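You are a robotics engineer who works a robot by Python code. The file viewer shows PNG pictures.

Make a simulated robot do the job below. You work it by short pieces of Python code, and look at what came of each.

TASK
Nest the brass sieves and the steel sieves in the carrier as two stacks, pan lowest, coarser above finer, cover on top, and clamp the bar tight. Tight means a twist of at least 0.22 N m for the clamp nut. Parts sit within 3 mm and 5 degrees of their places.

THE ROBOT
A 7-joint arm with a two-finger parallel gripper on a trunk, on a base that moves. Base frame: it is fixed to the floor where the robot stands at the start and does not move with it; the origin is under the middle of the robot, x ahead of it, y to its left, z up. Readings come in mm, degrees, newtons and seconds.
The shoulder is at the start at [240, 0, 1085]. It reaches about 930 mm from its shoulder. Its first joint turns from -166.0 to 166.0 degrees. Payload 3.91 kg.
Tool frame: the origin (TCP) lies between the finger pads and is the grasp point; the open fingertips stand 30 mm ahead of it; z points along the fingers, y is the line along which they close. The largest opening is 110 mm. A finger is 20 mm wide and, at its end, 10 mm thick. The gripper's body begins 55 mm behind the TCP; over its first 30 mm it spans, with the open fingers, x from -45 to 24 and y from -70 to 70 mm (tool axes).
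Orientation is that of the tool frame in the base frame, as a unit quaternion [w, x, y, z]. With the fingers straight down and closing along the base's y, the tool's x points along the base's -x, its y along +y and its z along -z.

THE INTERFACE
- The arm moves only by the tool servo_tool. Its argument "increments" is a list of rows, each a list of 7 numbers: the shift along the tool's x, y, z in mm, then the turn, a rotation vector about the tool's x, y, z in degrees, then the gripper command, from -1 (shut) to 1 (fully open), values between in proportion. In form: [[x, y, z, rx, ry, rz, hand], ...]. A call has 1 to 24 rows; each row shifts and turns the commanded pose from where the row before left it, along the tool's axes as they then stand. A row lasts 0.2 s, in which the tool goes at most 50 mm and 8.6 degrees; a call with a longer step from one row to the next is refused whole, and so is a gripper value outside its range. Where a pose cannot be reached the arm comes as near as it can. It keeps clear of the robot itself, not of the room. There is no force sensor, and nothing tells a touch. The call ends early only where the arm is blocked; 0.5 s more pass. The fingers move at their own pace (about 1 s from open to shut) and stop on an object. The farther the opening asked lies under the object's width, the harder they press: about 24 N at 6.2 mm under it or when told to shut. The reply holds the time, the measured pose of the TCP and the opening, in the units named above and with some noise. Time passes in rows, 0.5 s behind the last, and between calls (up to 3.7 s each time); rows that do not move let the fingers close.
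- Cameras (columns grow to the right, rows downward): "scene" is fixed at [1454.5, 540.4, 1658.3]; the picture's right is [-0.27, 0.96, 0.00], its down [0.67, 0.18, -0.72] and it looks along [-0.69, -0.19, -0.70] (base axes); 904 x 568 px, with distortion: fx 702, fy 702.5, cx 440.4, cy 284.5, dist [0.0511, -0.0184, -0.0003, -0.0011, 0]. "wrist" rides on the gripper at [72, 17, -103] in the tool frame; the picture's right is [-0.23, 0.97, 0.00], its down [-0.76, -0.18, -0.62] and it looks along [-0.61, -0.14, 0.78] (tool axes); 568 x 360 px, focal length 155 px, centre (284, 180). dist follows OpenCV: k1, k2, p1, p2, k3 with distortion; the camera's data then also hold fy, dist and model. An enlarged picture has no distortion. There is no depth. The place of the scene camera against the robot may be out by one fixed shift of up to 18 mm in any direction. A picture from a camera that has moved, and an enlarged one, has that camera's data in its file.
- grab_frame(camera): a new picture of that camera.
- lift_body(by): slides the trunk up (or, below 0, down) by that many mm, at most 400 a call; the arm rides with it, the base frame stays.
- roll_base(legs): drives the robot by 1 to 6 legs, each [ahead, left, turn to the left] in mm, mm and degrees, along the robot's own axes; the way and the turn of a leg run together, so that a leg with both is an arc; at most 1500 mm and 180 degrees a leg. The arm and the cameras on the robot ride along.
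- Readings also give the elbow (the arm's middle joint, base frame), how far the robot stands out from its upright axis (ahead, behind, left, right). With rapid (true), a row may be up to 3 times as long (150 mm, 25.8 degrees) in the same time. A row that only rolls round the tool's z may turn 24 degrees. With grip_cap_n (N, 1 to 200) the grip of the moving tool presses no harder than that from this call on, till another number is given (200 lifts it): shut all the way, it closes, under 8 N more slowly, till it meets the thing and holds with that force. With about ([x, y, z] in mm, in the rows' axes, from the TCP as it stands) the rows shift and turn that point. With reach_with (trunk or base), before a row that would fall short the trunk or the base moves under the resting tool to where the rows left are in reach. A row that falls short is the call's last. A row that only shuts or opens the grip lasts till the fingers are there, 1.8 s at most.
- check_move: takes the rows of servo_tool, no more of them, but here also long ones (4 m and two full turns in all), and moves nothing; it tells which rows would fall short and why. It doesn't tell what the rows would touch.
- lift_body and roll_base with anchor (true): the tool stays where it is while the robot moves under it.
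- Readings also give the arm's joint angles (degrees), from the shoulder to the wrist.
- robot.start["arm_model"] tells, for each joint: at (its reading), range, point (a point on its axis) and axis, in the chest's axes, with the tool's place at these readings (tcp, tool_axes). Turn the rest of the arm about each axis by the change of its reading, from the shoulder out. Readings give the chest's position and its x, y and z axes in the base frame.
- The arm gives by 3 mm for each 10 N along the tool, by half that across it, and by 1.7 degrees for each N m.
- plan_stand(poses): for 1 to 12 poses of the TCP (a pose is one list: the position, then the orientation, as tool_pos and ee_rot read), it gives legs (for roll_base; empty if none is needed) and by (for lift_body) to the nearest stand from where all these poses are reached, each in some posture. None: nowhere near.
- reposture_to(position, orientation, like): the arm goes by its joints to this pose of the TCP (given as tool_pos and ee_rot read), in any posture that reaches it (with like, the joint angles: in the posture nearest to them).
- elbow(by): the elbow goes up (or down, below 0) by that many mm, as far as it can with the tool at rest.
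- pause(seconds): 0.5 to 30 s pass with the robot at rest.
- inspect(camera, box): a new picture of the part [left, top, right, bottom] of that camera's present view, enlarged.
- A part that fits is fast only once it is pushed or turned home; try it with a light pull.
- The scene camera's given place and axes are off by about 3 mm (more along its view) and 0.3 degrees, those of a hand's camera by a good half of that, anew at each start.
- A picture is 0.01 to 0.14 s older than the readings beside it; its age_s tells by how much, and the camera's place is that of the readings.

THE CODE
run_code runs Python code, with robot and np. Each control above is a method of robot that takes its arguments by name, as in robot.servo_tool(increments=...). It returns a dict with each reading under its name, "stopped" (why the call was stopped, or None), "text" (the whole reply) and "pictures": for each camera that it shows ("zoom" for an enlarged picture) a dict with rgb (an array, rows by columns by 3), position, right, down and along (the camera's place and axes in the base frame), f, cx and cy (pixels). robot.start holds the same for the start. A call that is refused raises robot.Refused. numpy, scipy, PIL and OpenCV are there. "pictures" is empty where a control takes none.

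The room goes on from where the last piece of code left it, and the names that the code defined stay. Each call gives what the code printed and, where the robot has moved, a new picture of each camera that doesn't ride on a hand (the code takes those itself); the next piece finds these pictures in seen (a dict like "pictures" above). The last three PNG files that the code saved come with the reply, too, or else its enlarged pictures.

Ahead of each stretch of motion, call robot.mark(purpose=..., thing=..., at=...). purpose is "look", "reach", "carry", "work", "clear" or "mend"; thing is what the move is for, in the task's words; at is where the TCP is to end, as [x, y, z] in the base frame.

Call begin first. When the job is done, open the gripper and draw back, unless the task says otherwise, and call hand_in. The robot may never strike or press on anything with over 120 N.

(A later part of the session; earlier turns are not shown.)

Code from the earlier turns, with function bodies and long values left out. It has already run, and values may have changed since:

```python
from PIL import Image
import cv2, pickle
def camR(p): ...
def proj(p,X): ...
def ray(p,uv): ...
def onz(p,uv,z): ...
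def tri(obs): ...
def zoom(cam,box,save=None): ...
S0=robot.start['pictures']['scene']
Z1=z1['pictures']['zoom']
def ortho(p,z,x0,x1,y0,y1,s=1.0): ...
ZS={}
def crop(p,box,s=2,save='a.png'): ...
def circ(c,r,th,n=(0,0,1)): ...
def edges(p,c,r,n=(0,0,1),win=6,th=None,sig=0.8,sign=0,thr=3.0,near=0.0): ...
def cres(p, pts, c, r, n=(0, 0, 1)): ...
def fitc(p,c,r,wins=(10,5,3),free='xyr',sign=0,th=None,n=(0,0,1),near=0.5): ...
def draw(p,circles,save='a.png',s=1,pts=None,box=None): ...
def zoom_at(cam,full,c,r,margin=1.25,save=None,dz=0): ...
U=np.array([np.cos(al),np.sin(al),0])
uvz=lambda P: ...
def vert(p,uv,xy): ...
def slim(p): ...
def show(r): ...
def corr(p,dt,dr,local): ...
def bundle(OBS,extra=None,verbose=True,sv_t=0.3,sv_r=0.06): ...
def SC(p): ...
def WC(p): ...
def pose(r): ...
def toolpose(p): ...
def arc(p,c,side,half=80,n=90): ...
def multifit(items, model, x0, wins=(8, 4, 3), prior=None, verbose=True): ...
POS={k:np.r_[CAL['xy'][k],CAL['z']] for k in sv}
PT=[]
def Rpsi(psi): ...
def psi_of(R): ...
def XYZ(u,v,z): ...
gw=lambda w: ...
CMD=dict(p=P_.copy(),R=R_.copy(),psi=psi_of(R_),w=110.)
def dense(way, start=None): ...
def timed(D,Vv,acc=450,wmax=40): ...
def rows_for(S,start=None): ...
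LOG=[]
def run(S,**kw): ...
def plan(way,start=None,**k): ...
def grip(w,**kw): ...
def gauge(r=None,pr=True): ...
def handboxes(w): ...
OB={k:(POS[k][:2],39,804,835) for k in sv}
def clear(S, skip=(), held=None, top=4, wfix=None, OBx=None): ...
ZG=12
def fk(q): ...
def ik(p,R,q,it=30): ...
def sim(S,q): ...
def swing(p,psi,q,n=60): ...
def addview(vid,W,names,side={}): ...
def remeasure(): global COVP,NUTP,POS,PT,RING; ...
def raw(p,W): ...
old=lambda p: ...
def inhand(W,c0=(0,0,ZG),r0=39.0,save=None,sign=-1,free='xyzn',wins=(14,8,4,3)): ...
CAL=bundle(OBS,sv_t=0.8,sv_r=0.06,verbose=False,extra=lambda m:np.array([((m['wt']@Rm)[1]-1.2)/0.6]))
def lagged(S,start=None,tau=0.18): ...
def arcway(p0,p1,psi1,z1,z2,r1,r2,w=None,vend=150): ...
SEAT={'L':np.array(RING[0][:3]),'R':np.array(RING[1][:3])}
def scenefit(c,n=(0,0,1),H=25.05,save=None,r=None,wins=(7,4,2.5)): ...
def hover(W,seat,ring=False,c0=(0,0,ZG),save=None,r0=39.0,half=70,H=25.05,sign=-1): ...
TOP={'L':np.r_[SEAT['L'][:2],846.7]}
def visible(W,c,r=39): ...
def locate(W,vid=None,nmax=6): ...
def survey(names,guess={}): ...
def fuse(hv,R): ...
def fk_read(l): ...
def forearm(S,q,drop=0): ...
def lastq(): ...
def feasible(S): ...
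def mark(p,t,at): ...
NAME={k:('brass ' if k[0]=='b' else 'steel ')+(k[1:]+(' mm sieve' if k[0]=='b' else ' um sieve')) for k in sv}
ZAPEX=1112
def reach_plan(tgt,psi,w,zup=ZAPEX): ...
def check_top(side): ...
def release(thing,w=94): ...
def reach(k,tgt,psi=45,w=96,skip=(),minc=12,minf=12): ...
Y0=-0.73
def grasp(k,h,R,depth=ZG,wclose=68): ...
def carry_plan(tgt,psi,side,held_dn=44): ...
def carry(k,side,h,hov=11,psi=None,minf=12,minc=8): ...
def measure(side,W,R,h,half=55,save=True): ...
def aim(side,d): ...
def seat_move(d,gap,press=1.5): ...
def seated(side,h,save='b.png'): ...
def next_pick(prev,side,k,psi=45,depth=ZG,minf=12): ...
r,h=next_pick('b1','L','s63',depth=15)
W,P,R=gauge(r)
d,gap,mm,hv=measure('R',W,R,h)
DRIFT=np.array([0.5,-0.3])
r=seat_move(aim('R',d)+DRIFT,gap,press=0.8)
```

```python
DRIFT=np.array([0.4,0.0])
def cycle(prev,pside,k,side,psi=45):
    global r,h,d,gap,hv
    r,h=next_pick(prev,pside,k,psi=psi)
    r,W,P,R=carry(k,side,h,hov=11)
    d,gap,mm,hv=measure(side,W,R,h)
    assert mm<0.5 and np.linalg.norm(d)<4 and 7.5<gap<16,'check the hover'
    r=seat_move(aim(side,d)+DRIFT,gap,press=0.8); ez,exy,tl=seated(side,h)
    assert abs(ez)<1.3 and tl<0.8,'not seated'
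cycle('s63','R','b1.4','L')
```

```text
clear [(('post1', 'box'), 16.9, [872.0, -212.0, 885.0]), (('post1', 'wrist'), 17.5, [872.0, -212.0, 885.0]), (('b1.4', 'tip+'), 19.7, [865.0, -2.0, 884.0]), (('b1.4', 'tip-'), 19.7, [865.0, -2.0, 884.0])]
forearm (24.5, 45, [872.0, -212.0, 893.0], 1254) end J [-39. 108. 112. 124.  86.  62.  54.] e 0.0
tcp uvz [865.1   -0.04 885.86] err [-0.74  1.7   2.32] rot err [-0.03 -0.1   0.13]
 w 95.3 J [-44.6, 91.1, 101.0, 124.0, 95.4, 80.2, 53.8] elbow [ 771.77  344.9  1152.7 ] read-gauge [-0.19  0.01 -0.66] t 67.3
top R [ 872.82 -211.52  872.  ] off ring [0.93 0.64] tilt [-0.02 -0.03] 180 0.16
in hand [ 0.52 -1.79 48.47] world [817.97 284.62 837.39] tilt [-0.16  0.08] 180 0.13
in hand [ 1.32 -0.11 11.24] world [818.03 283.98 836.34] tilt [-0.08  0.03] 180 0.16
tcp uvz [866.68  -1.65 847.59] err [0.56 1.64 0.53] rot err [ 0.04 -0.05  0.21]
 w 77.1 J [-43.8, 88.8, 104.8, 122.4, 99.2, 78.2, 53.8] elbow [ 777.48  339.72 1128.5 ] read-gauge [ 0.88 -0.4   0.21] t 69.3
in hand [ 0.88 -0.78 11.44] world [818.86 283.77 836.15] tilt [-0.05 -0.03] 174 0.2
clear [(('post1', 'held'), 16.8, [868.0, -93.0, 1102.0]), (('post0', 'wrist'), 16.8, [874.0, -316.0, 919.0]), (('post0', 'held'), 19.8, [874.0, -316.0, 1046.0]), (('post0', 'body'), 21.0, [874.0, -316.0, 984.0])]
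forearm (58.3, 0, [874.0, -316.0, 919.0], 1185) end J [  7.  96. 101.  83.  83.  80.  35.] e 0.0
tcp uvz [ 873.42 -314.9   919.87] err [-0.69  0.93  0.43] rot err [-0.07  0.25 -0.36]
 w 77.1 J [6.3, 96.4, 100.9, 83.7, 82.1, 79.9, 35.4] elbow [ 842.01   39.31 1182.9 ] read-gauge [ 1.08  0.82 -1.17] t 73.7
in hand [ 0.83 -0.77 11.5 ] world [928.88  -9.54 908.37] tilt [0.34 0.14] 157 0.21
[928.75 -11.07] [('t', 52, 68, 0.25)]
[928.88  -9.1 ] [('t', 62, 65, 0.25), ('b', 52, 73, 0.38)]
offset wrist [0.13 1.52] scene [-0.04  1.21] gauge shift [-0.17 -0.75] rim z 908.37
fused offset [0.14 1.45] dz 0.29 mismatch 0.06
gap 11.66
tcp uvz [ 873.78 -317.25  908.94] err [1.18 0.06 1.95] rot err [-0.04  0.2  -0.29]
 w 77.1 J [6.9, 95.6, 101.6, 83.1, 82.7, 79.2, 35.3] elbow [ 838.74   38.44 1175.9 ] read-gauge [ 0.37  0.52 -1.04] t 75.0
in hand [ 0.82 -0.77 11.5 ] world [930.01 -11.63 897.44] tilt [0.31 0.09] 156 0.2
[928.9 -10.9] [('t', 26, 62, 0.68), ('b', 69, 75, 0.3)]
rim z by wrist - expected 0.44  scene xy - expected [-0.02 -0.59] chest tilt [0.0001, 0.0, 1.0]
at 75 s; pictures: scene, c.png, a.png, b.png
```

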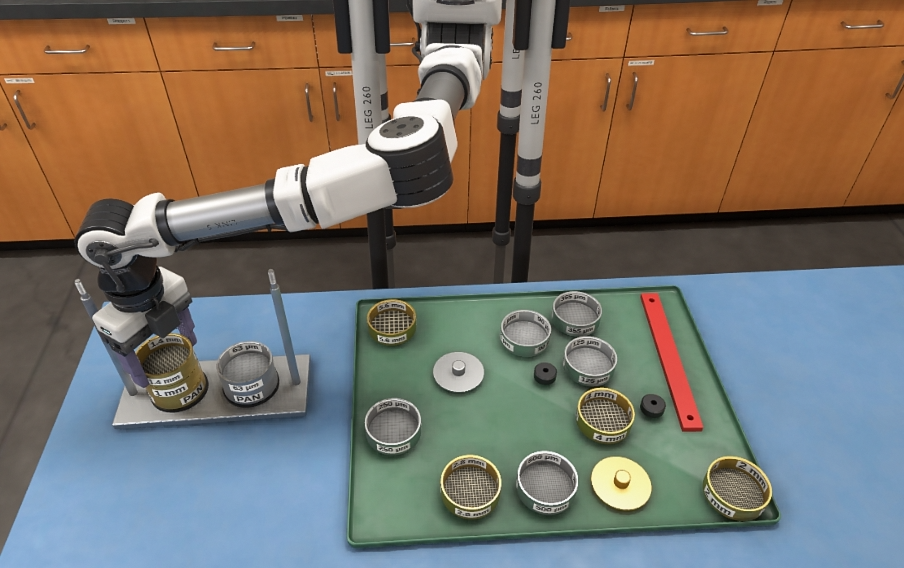

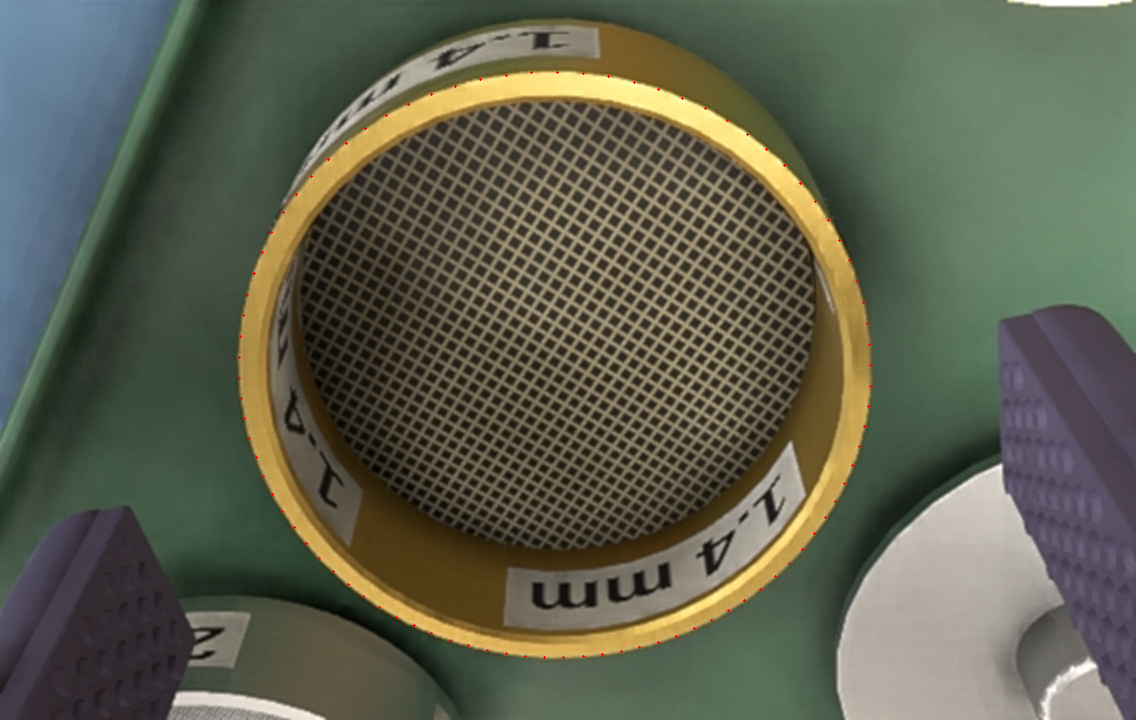

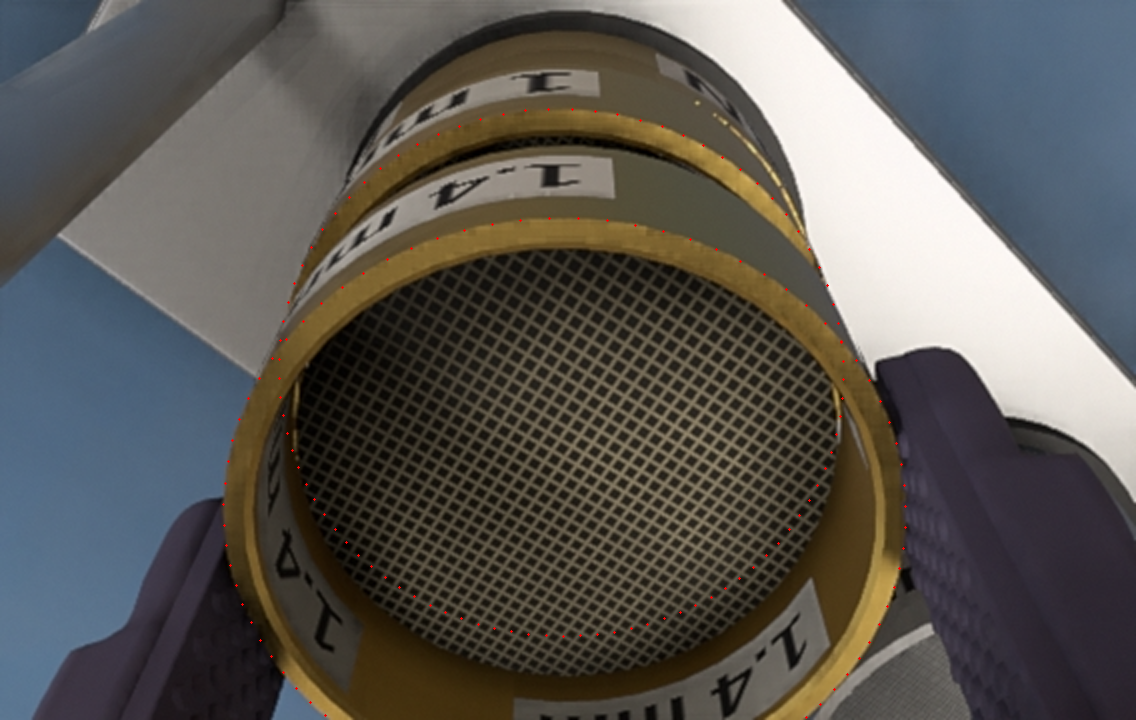

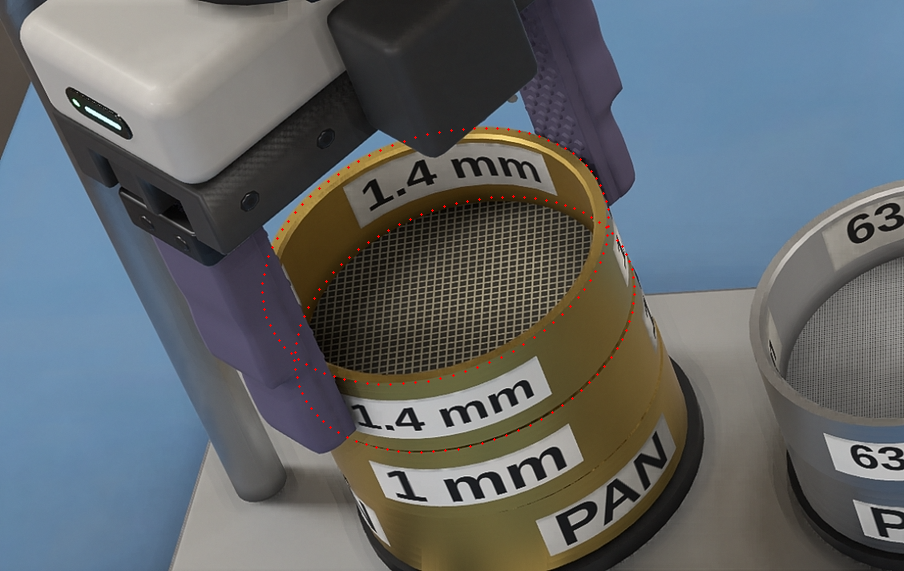

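```python
def cycle(prev,pside,k,side,psi=45):
    global r,h,d,gap,hv
    r,h=next_pick(prev,pside,k,psi=psi)
    r,W,P,R=carry(k,side,h,hov=11)
    d,gap,mm,hv=measure(side,W,R,h)
    assert mm<0.5 and np.linalg.norm(d)<4 and 7.5<gap<16,'check the hover'
    r=seat_move(aim(side,d)+DRIFT,gap,press=1.5); ez,exy,tl=seated(side,h)
    assert abs(ez)<1.3 and tl<0.8,'not seated'
cycle('b1.4','L','s90','R')
```

```text
clear [(('post1', 'tip-'), 4.8, [844.0, -98.0, 1076.0]), (('post0', 'wrist'), 15.9, [873.0, -317.0, 908.0]), (('s355', 'tip+'), 17.7, [804.0, 209.0, 884.0]), (('post0', 'body'), 19.6, [873.0, -317.0, 908.0])]
forearm (54.8, 0, [873.0, -317.0, 916.0], 1183) end J [-85.  87. 101. 136. 100.  85.  82.] e 0.0
Traceback (most recent call last):
  File "code48", line 10, in <module>
    cycle('b1.4','L','s90','R')
    ~~~~~^^^^^^^^^^^^^^^^^^^^^^
  File "code48", line 4, in cycle
    r,h=next_pick(prev,pside,k,psi=psi)
        ~~~~~~~~~^^^^^^^^^^^^^^^^^^^^^^
  File "code45", line 5, in next_pick
    r,W,P,R=reach(k,POS[k]+[0,0,depth],psi=psi,skip=('stack'+side,),minf=minf)
            ~~~~~^^^^^^^^^^^^^^^^^^^^^^^^^^^^^^^^^^^^^^^^^^^^^^^^^^^^^^^^^^^^^
  File "code42", line 33, in reach
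    assert cl>minc and fa>minf and feasible(S),'not run'
           ^^^^^^^^^^^^^^^^^^^^^^^^^^^^^^^^^^^
AssertionError: not run
at 76 s; pictures: scene
```

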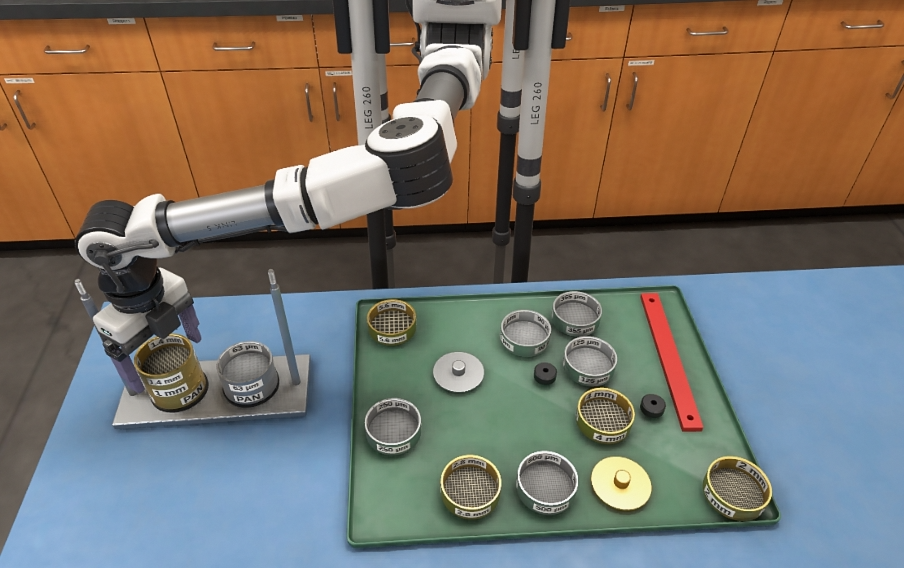

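```python
import io,contextlib
def quiet(f,*a,**k):
    with contextlib.redirect_stdout(io.StringIO()): return f(*a,**k)
def postclear(S,held=None):
    L=lagged(S); L=L[np.hypot(*(L[:,:2]-PT[1][:2]).T)<110]; L=L[np.hypot(*(L[:,:2]-SEAT['R'][:2]).T)>12]
    return quiet(clear,L,held=held,OBx={'post1':OB['post1']}) if len(L) else 999
def reach_plan(tgt,psi,w,zup=ZAPEX):
    p0=CMD['p'].copy(); dv=uvz(tgt)[0,1]
    for extra in range(0,120,15):
        z2=float(np.clip(1095-(dv+20)*0.35+extra,tgt[2]+90,1115))
        S=plan([dict(p=np.r_[p0[:2],zup+8],r=min(55,zup-p0[2]-5)),dict(p=np.r_[tgt[:2],z2],psi=psi,w=w,r=min(130,z2-tgt[2]-25)),dict(p=tgt,v=170)])
        if postclear(S)>20: break
    return S
def carry_plan(tgt,psi,side,held_dn=44):
    p0=CMD['p'].copy(); dv=uvz(p0)[0,1]; zt=1043+held_dn+(55 if side=='R' else 40)
    for extra in range(0,150,15):
        z1=float(np.clip(zt-15-(dv+20)*0.35+extra,p0[2]+130,zt))
        S=plan([dict(p=p0+[0,0,40],v=110,r=10),dict(p=np.r_[p0[:2],z1],r=min(130,z1-p0[2]-50)),dict(p=np.r_[tgt[:2],zt],psi=psi,r=min(45 if side=='R' else 70,zt-tgt[2]-25)),dict(p=tgt,v=160)])
        if postclear(S,(39,12,held_dn))>17: break
    return S
def next_pick(prev,side,k,psi=45,depth=ZG,minf=12):
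    if CMD['w']<80:
        TOP[side]=TOP[side]+[0,0,25]; OB['stack'+side]=(SEAT[side][:2],39,815,TOP[side][2]); release(NAME[prev])
    r,W,P,R=reach(k,POS[k]+[0,0,depth],psi=psi,skip=('stack'+side,),minf=minf)
    g,ps=check_top(side); assert g['N']>100 and np.degrees(np.hypot(*g['n'][:2]))<0.8 and np.linalg.norm(g['c'][:2]-SEAT[side][:2])<2.5,'stack top off'
    TOP[side]=g['c']
    f,h=inhand(W,(0,Y0,depth+35),save='c.png'); assert f['N']>130,'part moved?'
    return grasp(k,h,R,depth)
print(TOP,CMD['w'])
cycle('b1.4','L','s90','R')
```

```text
{'L': array([928.92, -10.31, 897.  ]), 'R': array([893.68,  88.85, 872.  ])} 94
clear [(('post0', 'wrist'), 15.9, [873.0, -317.0, 907.0]), (('s355', 'tip+'), 17.7, [804.0, 209.0, 884.0]), (('post0', 'body'), 19.6, [873.0, -317.0, 907.0]), (('s90', 'tip+'), 19.7, [804.0, 209.0, 884.0])]
forearm (54.6, 0, [873.0, -317.0, 915.0], 1183) end J [-86.  84. 100. 136. 101.  88.  82.] e 0.0
tcp uvz [803.21 208.88 884.35] err [-0.11 -0.59  0.82] rot err [-0.04  0.01 -0.31]
 w 95.1 J [-85.5, 83.8, 99.8, 136.4, 101.4, 87.8, 82.3] elbow [ 558.3   475.71 1110.7 ] read-gauge [ 0.47 -0.41 -0.15] t 80.8
top L [ 873.06 -317.32  897.  ] off ring [ 0.77 -1.49] tilt [-0.04 -0.01] 120 0.18
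in hand [-1.5  -0.01 48.96] world [689.69 463.93 835.39] tilt [-0.1   0.05] 180 0.14
in hand [ 1.83 -0.33 11.63] world [688.48 463.82 836.42] tilt [-0.09 -0.02] 180 0.16
tcp uvz [804.15 211.71 848.34] err [-0.17  0.73  1.76] rot err [ 0.01 -0.02 -0.21]
 w 76.1 J [-85.7, 81.1, 105.1, 134.4, 106.9, 85.6, 83.4] elbow [ 558.71  471.43 1093.  ] read-gauge [ 1.42 -0.7  -0.04] t 83.3
in hand [ 1.79 -0.77 11.91] world [688.9  463.66 836.43] tilt [-0.09 -0.05] 163 0.2
clear [(('s355', 'tip+'), 12.0, [804.0, 211.0, 847.0]), (('post1', 'held'), 12.9, [872.0, -202.0, 1095.0]), (('s355', 'f+'), 13.2, [804.0, 211.0, 847.0]), (('post1', 'wrist'), 16.0, [874.0, -210.0, 920.0])]
forearm (37.3, 45, [874.0, -210.0, 920.0], 1193) end J [-10.  97. 100. 102.  85.  79.  36.] e 0.0
tcp uvz [ 874.39 -209.47  922.03] err [0.29 0.74 2.12] rot err [ 0.13 -0.12  0.04]
 w 76.1 J [-10.2, 97.7, 100.6, 101.6, 84.6, 78.3, 35.6] elbow [ 849.16  144.14 1199.4 ] read-gauge [ 1.02 -0.1  -0.53] t 88.2
in hand [ 1.7  -0.74 11.96] world [894.7   89.49 910.07] tilt [-0.13 -0.1 ] 150 0.15
[893.17  88.69] [('t', 84, 90, 0.27)]
[895.26  89.62] [('t', 29, 38, 0.35), ('b', 56, 69, 0.34)]
offset wrist [1.52 0.8 ] scene [1.58 0.77] gauge shift [-0.51 -0.16] rim z 910.07
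fused offset [1.54 0.78] dz -0.02 mismatch 0.06
gap 13.05
tcp uvz [ 871.86 -210.98  907.83] err [ 0.59 -0.58  2.47] rot err [ 0.1  -0.17  0.01]
 w 76.1 J [-9.9, 96.7, 101.7, 101.7, 85.8, 77.3, 35.1] elbow [ 847.16  139.02 1190.1 ] read-gauge [0.51 0.56 0.47] t 89.3
in hand [ 1.68 -0.75 11.99] world [892.83  87.23 895.84] tilt [-0.19 -0.09] 151 0.16
[892.91  88.25] [('t', 18, 36, 0.44), ('b', 67, 72, 0.14)]
rim z by wrist - expected -1.16  scene xy - expected [-0.77 -0.6 ] chest tilt [-0.0001, 0.0001, 1.0]
at 89 s; pictures: scene, c.png, a.png, b.png
```

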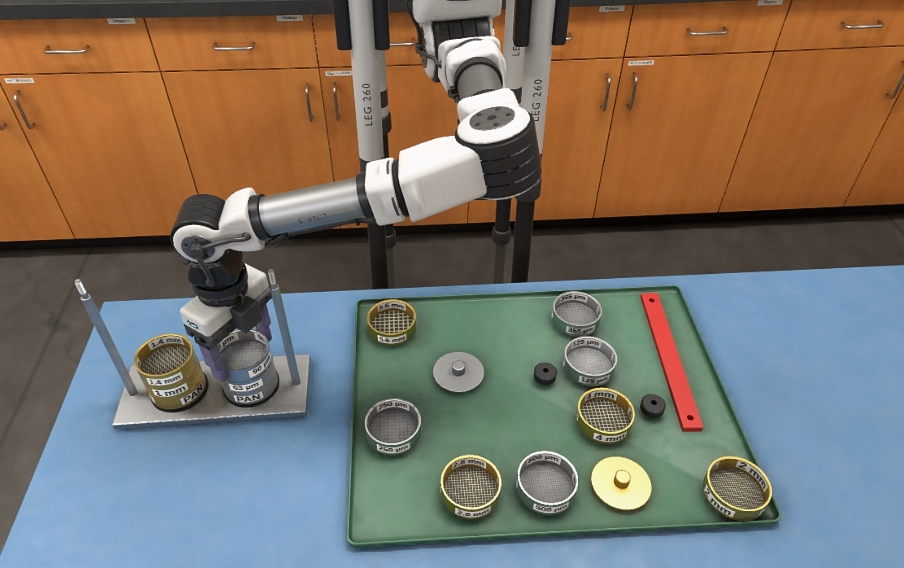

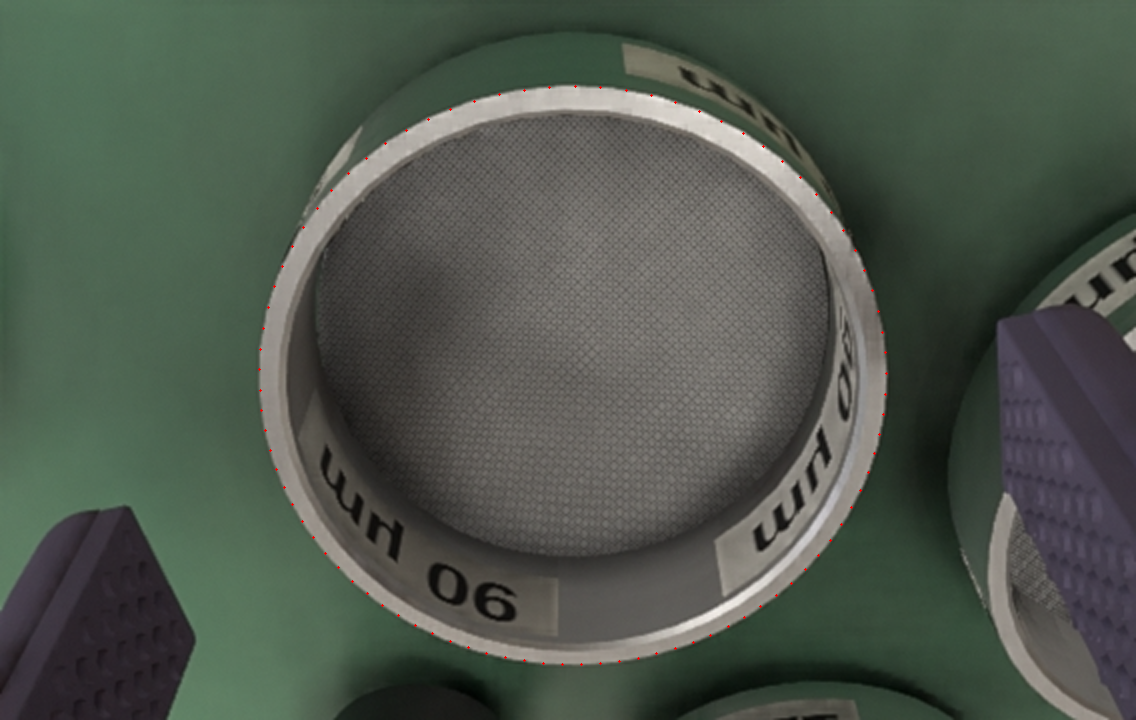

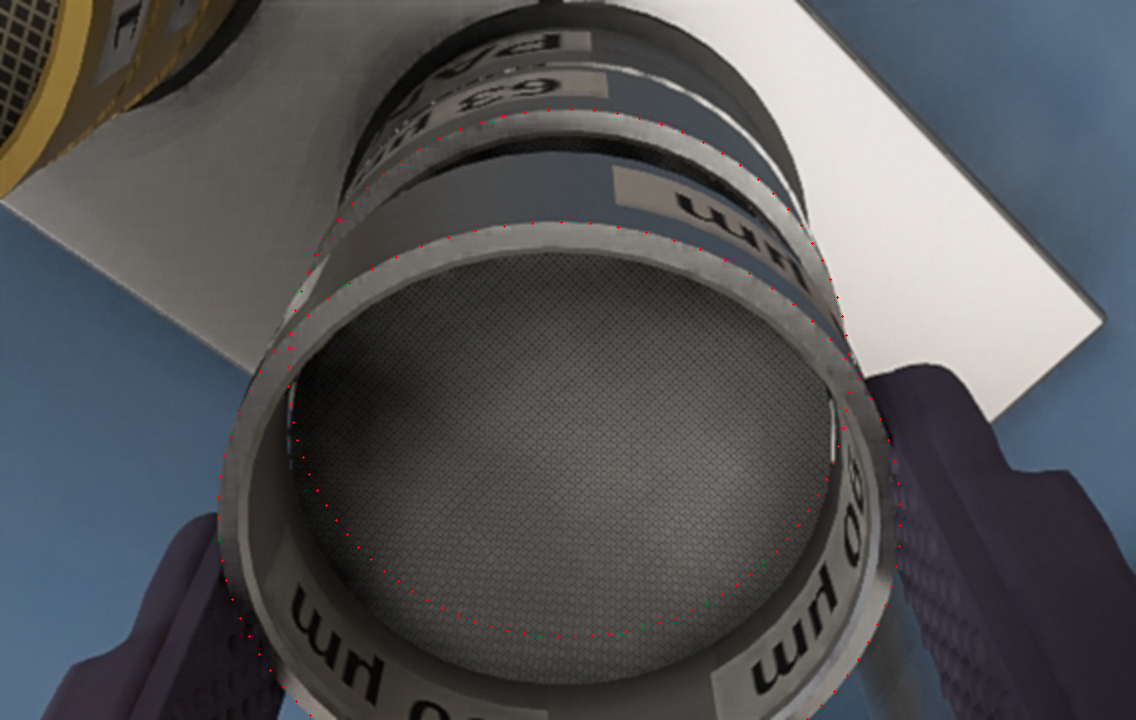

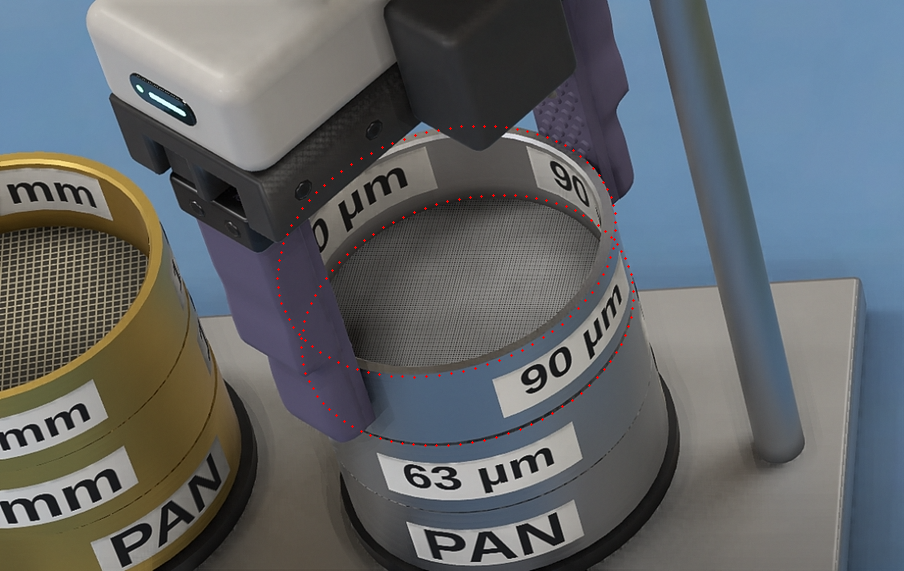

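```python
ps=SC(ZS['b2'])
# front wall, in the earlier 2x crop: top (700,870), bottom (700,935)
top=(200+700/2,60+868/2); bot=(200+700/2,60+932/2)
b_=onz(ps,bot,802.5)[0]; print(uvz(b_),vert(ps,top,b_[:2]),vert(ps,top,b_[:2]-3*U[:2]))
# tray corner by b5.6, seen now by the wrist camera and by the scene camera
W,P,R=gauge(pr=False)
Image.fromarray(W['rgb']).resize((1136,720),Image.LANCZOS).save('a.png')
c0=onz(SC(Z1),(108,78),813)[0]; q=WC(zoom_at('wrist',W,c0,25)); 
draw(q,[],'b.png',2,pts=[proj(q,onz(SC(Z1),(108,78),z))[0] for z in (808,813,818,823)])
```

```text
[[1131.81  454.16  802.5 ]] [916.71 799.93 812.32] [914.83 800.86 809.35]
at 89 s; pictures: a.png, b.png
```

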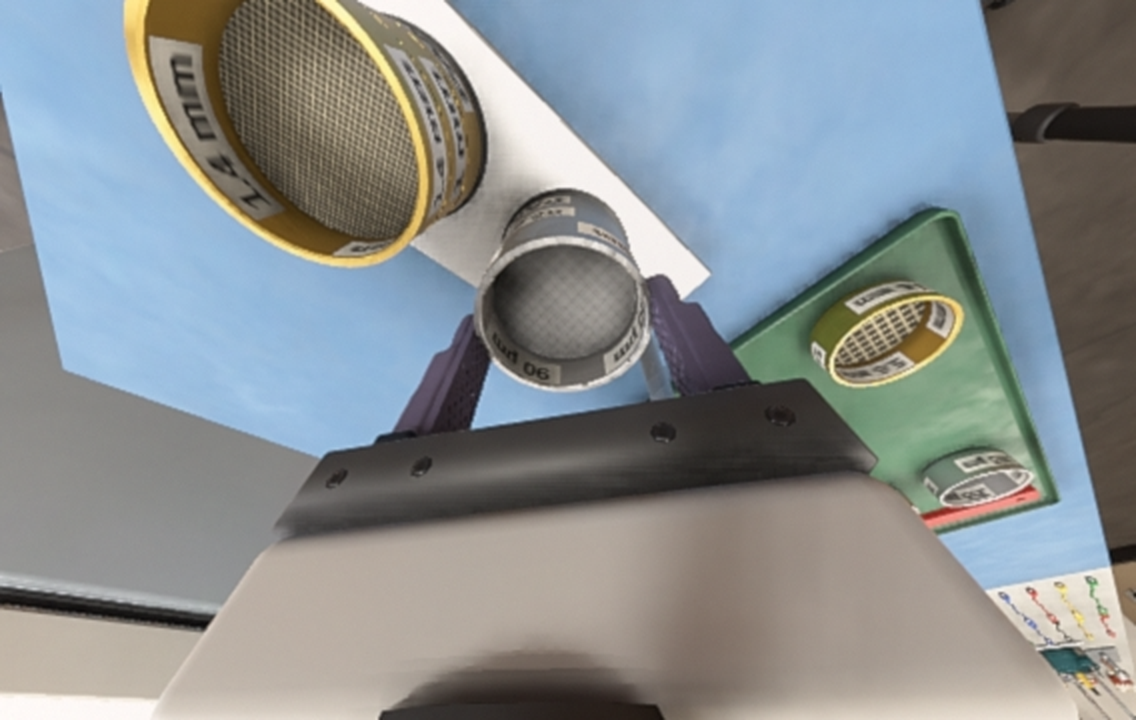

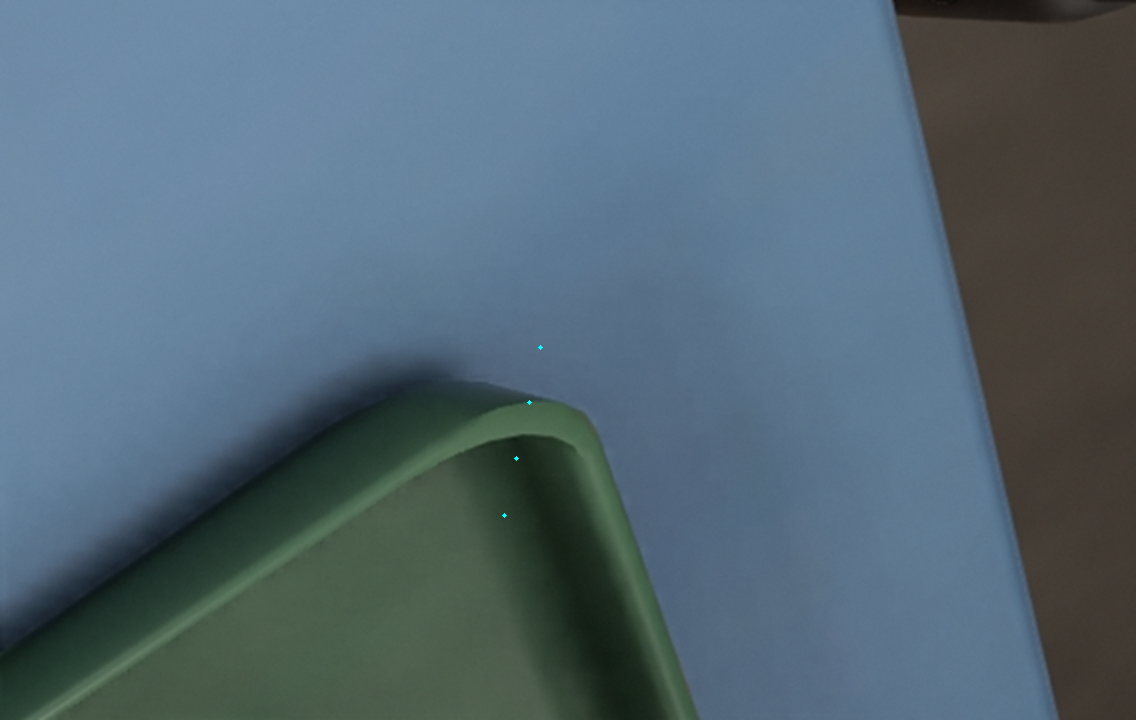

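```python
def aim(side,d):
    e=SEAT[side][:2]-TOP[side][:2]; n=np.linalg.norm(e); return d-(e*min(1,0.7/max(n,1e-6)))
DRIFT=np.array([0.3,-0.1])
def cycle(prev,pside,k,side,psi=45,depth=ZG):
    global r,h,d,gap,hv
    r,h=next_pick(prev,pside,k,psi=psi,depth=depth)
    r,W,P,R=carry(k,side,h,hov=10)
    d,gap,mm,hv=measure(side,W,R,h)
    assert mm<0.5 and np.linalg.norm(d)<4 and 7.5<gap<16,'check the hover'
    r=seat_move(aim(side,d)+DRIFT,gap,press=1.5); ez,exy,tl=seated(side,h)
    assert abs(ez)<1.6 and tl<0.8,'not seated'
cycle('s90','R','b2','L',psi=50,depth=14)
```

```text
clear [(('post1', 'box'), 15.7, [871.0, -210.0, 906.0]), (('post1', 'wrist'), 16.0, [871.0, -210.0, 906.0]), (('post1', 'body'), 18.7, [871.0, -210.0, 906.0]), (('b2', 'tip+'), 21.5, [1089.0, 440.0, 886.0])]
forearm (32.2, 45, [871.0, -210.0, 914.0], 1192) end J [-54.  86.  95.  50.  90.  84. 133.] e 0.0
tcp uvz [1088.48  439.51  885.84] err [-0.81 -0.4   0.3 ] rot err [0.21 0.13 0.16]
 w 95.1 J [-54.2, 86.6, 95.5, 50.2, 89.3, 83.8, 132.4] elbow [ 733.45  391.59 1128.2 ] read-gauge [ 1.26  1.13 -0.24] t 95.3
top R [ 872.64 -211.91  897.  ] off ring [0.89 0.2 ] tilt [-1.55 -1.17] 120 0.53
Traceback (most recent call last):
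  File "code51", line 13, in <module>
    cycle('s90','R','b2','L',psi=50,depth=14)
    ~~~~~^^^^^^^^^^^^^^^^^^^^^^^^^^^^^^^^^^^^
  File "code51", line 7, in cycle
    r,h=next_pick(prev,pside,k,psi=psi,depth=depth)
        ~~~~~~~~~^^^^^^^^^^^^^^^^^^^^^^^^^^^^^^^^^^
  File "code49", line 26, in next_pick
    g,ps=check_top(side); assert g['N']>100 and np.degrees(np.hypot(*g['n'][:2]))<0.8 and np.linalg.norm(g['c'][:2]-SEAT[side][:2])<2.5,'stack top off'
                                 ^^^^^^^^^^^^^^^^^^^^^^^^^^^^^^^^^^^^^^^^^^^^^^^^^^^^^^^^^^^^^^^^^^^^^^^^^^^^^^^^^^^^^^^^^^^^^^^^^^^^^^
AssertionError: stack top off
at 95 s; pictures: scene, 322_zoom.png
```

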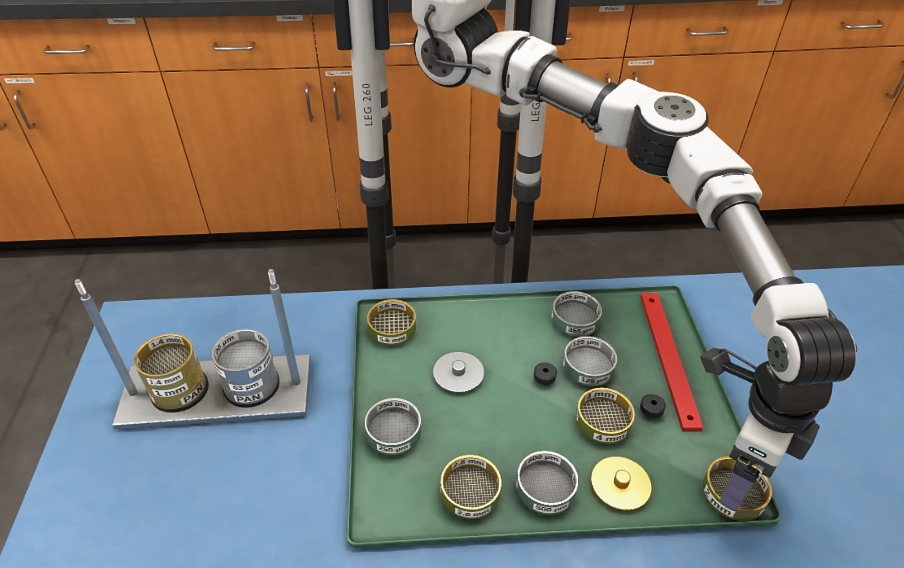

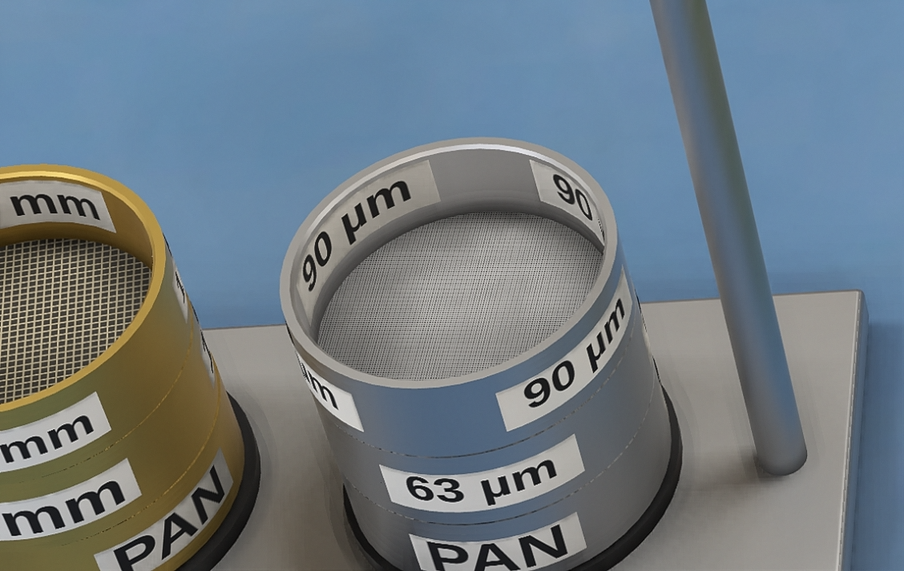

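```python
def check_top(side,r0=None,c=None):
    c=TOP[side] if c is None else c; r0=r0 or CAL['r']+0.02; ps=SC(zoom_at('scene',S0,c,42,1.3,dz=-30)); best=None
    for o in [(0,0),(1,0),(-1,0),(0,1),(0,-1)]:
        g=fitc(ps,c+[o[0],o[1],0],r0,wins=(4,3,2),sign=0,free='xy')
        sc=g['N']/(0.15+g['rms'])
        if best is None or sc>best[0]: best=(sc,g)
    g=fitc(ps,best[1]['c'],r0,wins=(2,),sign=0,free='xyn')
    print('top',side,uvz(g['c'])[0],'off ring',g['c'][:2]-SEAT[side][:2],'tilt',np.degrees(g['n'][:2]),g['N'],round(g['rms'],2)); return g,ps
g,ps=check_top('R'); draw(ps,[(g['c'],CAL['r'],g['n'])],'a.png',1); gl,_=check_top('L')
W,P,R=gauge(pr=False); f,h=inhand(W,(0,Y0,49),save='c.png')
```

```text
top R [ 871.63 -212.22  897.  ] off ring [ 0.04 -0.42] tilt [ 0.   -0.07] 180 0.15
top L [ 873.08 -317.31  897.  ] off ring [ 0.79 -1.47] tilt [-0.07 -0.08] 179 0.16
in hand [-1.16 -2.43 49.34] world [884.61 774.99 836.5 ] tilt [-0.24  0.05] 180 0.14
at 95 s; pictures: a.png, c.png
```

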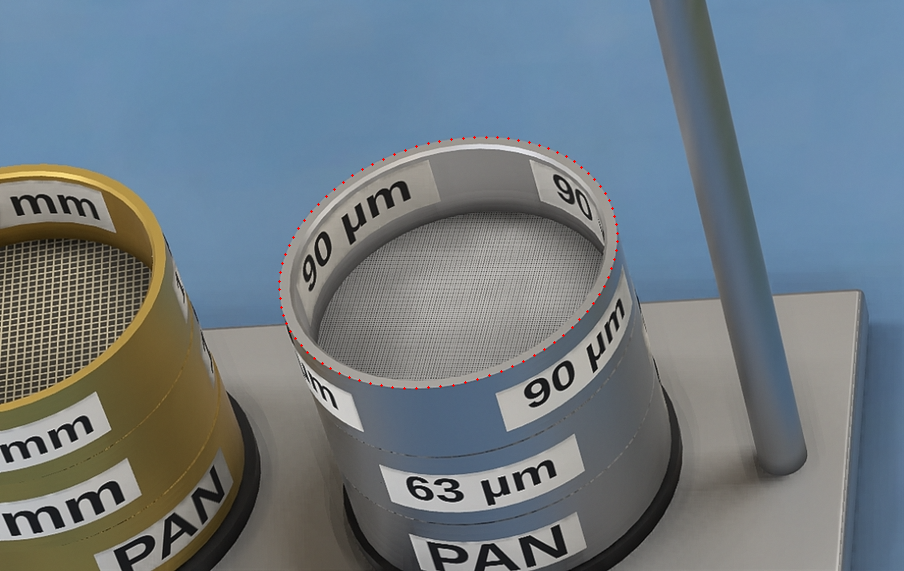

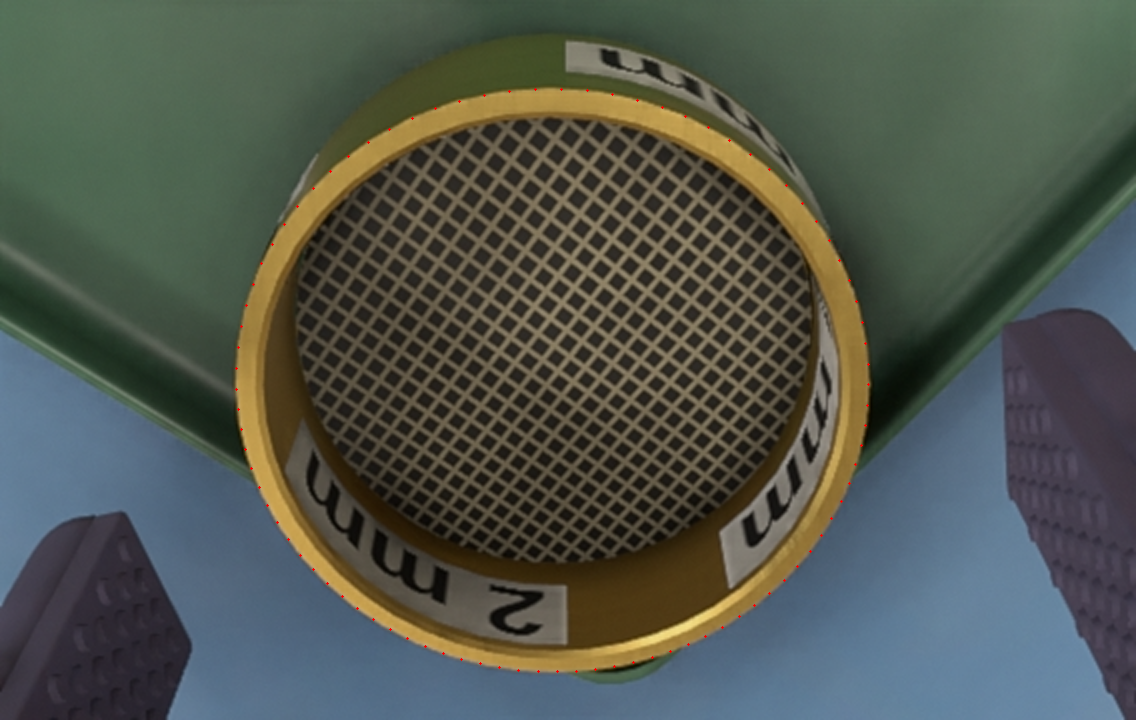

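```python
TOP['R']=g['c']; TOP['L']=gl['c']
def place(k,side):
    global r,h,d,gap,hv
    r,W,P,R=carry(k,side,h,hov=10)
    d,gap,mm,hv=measure(side,W,R,h)
    assert mm<0.5 and np.linalg.norm(d)<4 and 7.5<gap<16,'check the hover'
    r=seat_move(aim(side,d)+DRIFT,gap,press=1.5); ez,exy,tl=seated(side,h)
    assert abs(ez)<1.6 and tl<0.8,'not seated'
r,h=grasp('b2',h,R,14)
place('b2','L')
```

```text
in hand [ 1.81 -0.84 14.06] world [884.56 776.08 836.98] tilt [-0.17  0.09] 180 0.14
tcp uvz [1091.86  441.92  851.05] err [-0.41  2.49  0.85] rot err [ 0.16  0.19 -0.02]
 w 76.9 J [-52.6, 83.8, 96.6, 46.7, 90.2, 81.1, 134.0] elbow [ 738.02  378.34 1113.6 ] read-gauge [-0.04  0.65  0.05] t 97.1
in hand [ 1.77 -0.73 14.36] world [884.44 776.09 836.69] tilt [-0.18  0.03] 176 0.18
clear [(('post1', 'held'), 18.5, [923.0, -144.0, 1104.0]), (('post0', 'held'), 19.9, [874.0, -316.0, 1042.0]), (('post0', 'body'), 21.3, [874.0, -316.0, 980.0]), (('post0', 'cam'), 24.7, [874.0, -316.0, 955.0])]
forearm (80.5, 0, [874.0, -316.0, 946.0], 1203) end J [  6.  99. 100.  84.  80.  81.  35.] e 0.0
tcp uvz [ 871.   -316.6   947.25] err [-2.68 -1.72  0.9 ] rot err [-0.13  0.01 -0.04]
 w 76.9 J [6.2, 98.7, 99.7, 84.2, 80.4, 81.3, 34.9] elbow [ 838.38   41.64 1202.6 ] read-gauge [ 1.31 -0.17 -0.45] t 103.5
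in hand [ 1.74 -0.7  14.35] world [926.89 -12.83 932.9 ] tilt [-0.27  0.29] 158 0.23
[929.54 -11.12] [('t', 49, 83, 0.44)]
[926.38 -12.51] [('t', 68, 72, 0.2), ('b', 55, 71, 0.31)]
offset wrist [-2.65 -1.71] scene [-2.5 -1.6] gauge shift [ 0.65 -0.21] rim z 932.9
fused offset [-2.62 -1.69] dz -0.14 mismatch 0.04
gap 10.76
tcp uvz [ 873.12 -316.36  939.35] err [-2.75 -3.2   5.26] rot err [-0.12 -0.13 -0.02]
 w 76.7 J [6.2, 97.9, 100.2, 83.6, 80.9, 80.7, 35.5] elbow [ 839.76   41.05 1195.7 ] read-gauge [ 1.09  2.1  -1.55] t 104.8
in hand [ 2.18 -0.67 14.33] world [928.69 -12.3  925.02] tilt [-1.79 -3.04] 132 0.28
[929.49  -9.76] [('t', 39, 61, 0.48), ('b', 44, 71, 0.5)]
rim z by wrist - expected 3.02  scene xy - expected [0.61 1.15] chest tilt [-0.0008, 0.0001, 1.0]
Traceback (most recent call last):
  File "code53", line 11, in <module>
    place('b2','L')
    ~~~~~^^^^^^^^^^
  File "code53", line 9, in place
    assert abs(ez)<1.6 and tl<0.8,'not seated'
           ^^^^^^^^^^^^^^^^^^^^^^
AssertionError: not seated
at 105 s; pictures: scene, a.png, b.png
```

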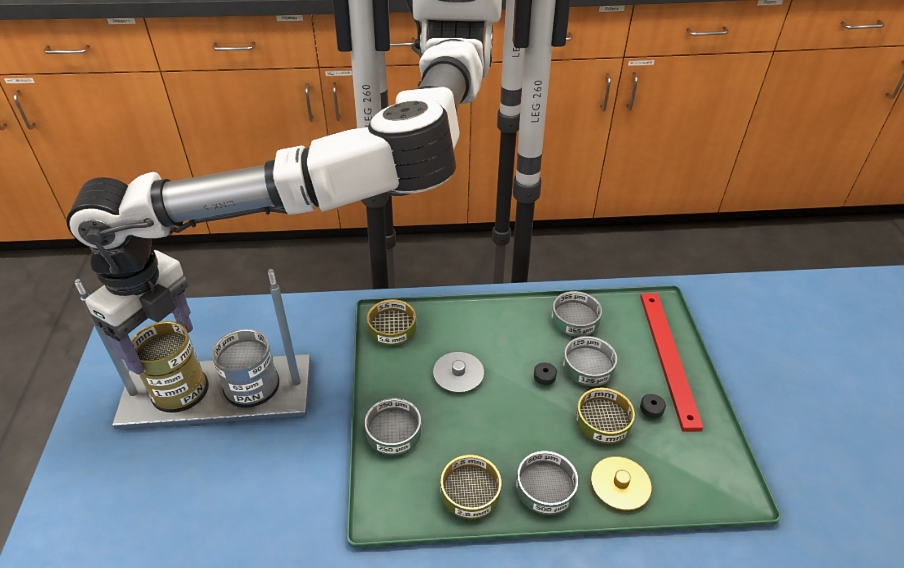

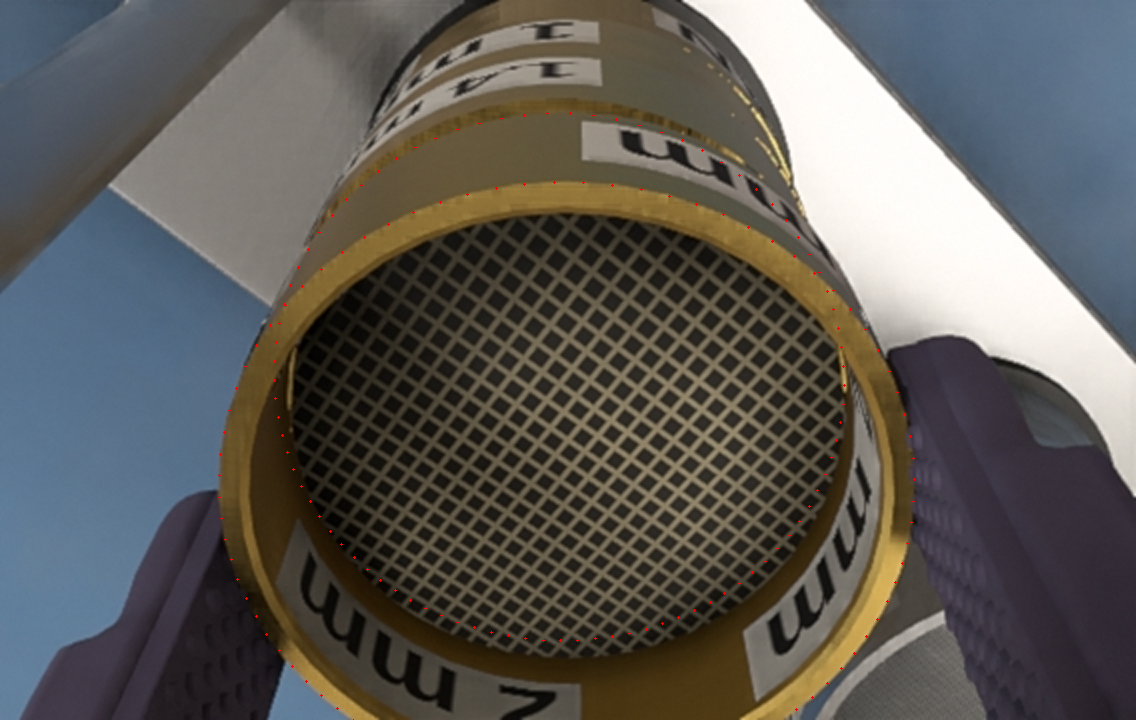

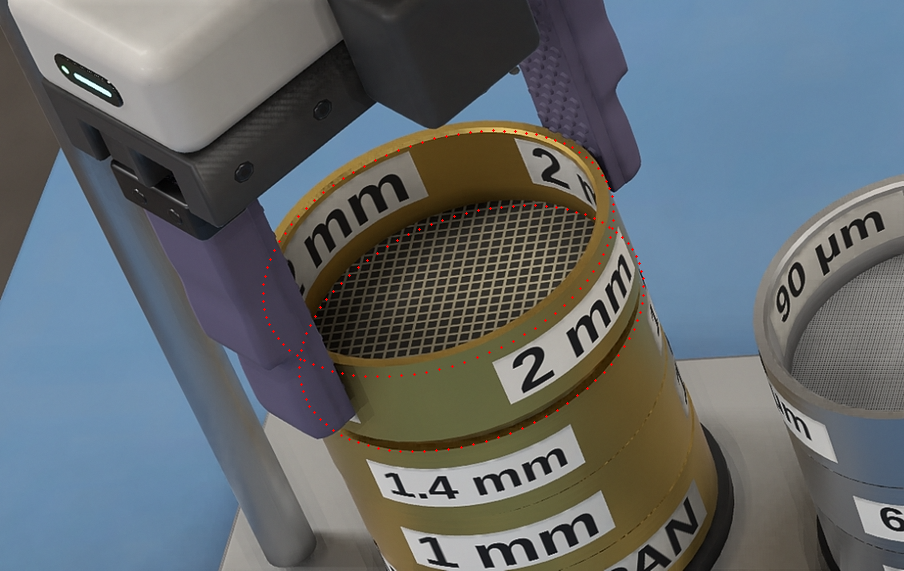

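```python
W,P,R=gauge(pr=False); f,h2=inhand(W,h,save='a.png')
ps=SC(zoom_at('scene',S0,f['c'],42,1.3,dz=-40)); n=f['n']
best=None
for o in [(0,0),(1,1),(-1,-1),(1,2),(0,2),(2,2),(1,0),(0,1)]:
    g=fitc(ps,f['c']+[o[0],o[1],0],CAL['r']+.02,wins=(4,3,2),sign=0,free='xy',n=n); sc=g['N']/(0.15+g['rms'])
    if best is None or sc>best[0]: best=(sc,g)
g=best[1]; print('scene rim',g['c'],g['N'],g['rms'],'skirt bottom offset',(g['c']-31*n)[:2]-TOP['L'][:2])
x=multifit([(ps,'t','near',0,60)],lambda x:{'t':(np.r_[x,TOP['L'][2]],CAL['r'])},TOP['L'][:2],wins=(3,2)); print('lower rim moved',x-TOP['L'][:2])
draw(ps,[(g['c'],CAL['r'],n),(g['c']-25*n,CAL['r'],n),(TOP['L'],CAL['r'])],'b.png',2,box=(230,100,700,500))
q=WC(zoom_at('wrist',W,TOP['L'],42,1.2)); Image.fromarray(cv2.resize(q['rgb'],None,fx=2,fy=2,interpolation=cv2.INTER_CUBIC)).save('c.png')
```

```text
in hand [ 2.18 -0.67 14.33] world [928.69 -12.3  925.02] tilt [-1.8  -3.04] 135 0.3
scene rim [929.23 -10.22 925.02] 135 0.25223707131959977 skirt bottom offset [1.32 2.34]
[929.26 -10.3 ] [('t', 90, 90, 0.2)]
lower rim moved [0.38 0.61]
at 105 s; pictures: a.png, b.png, c.png
```

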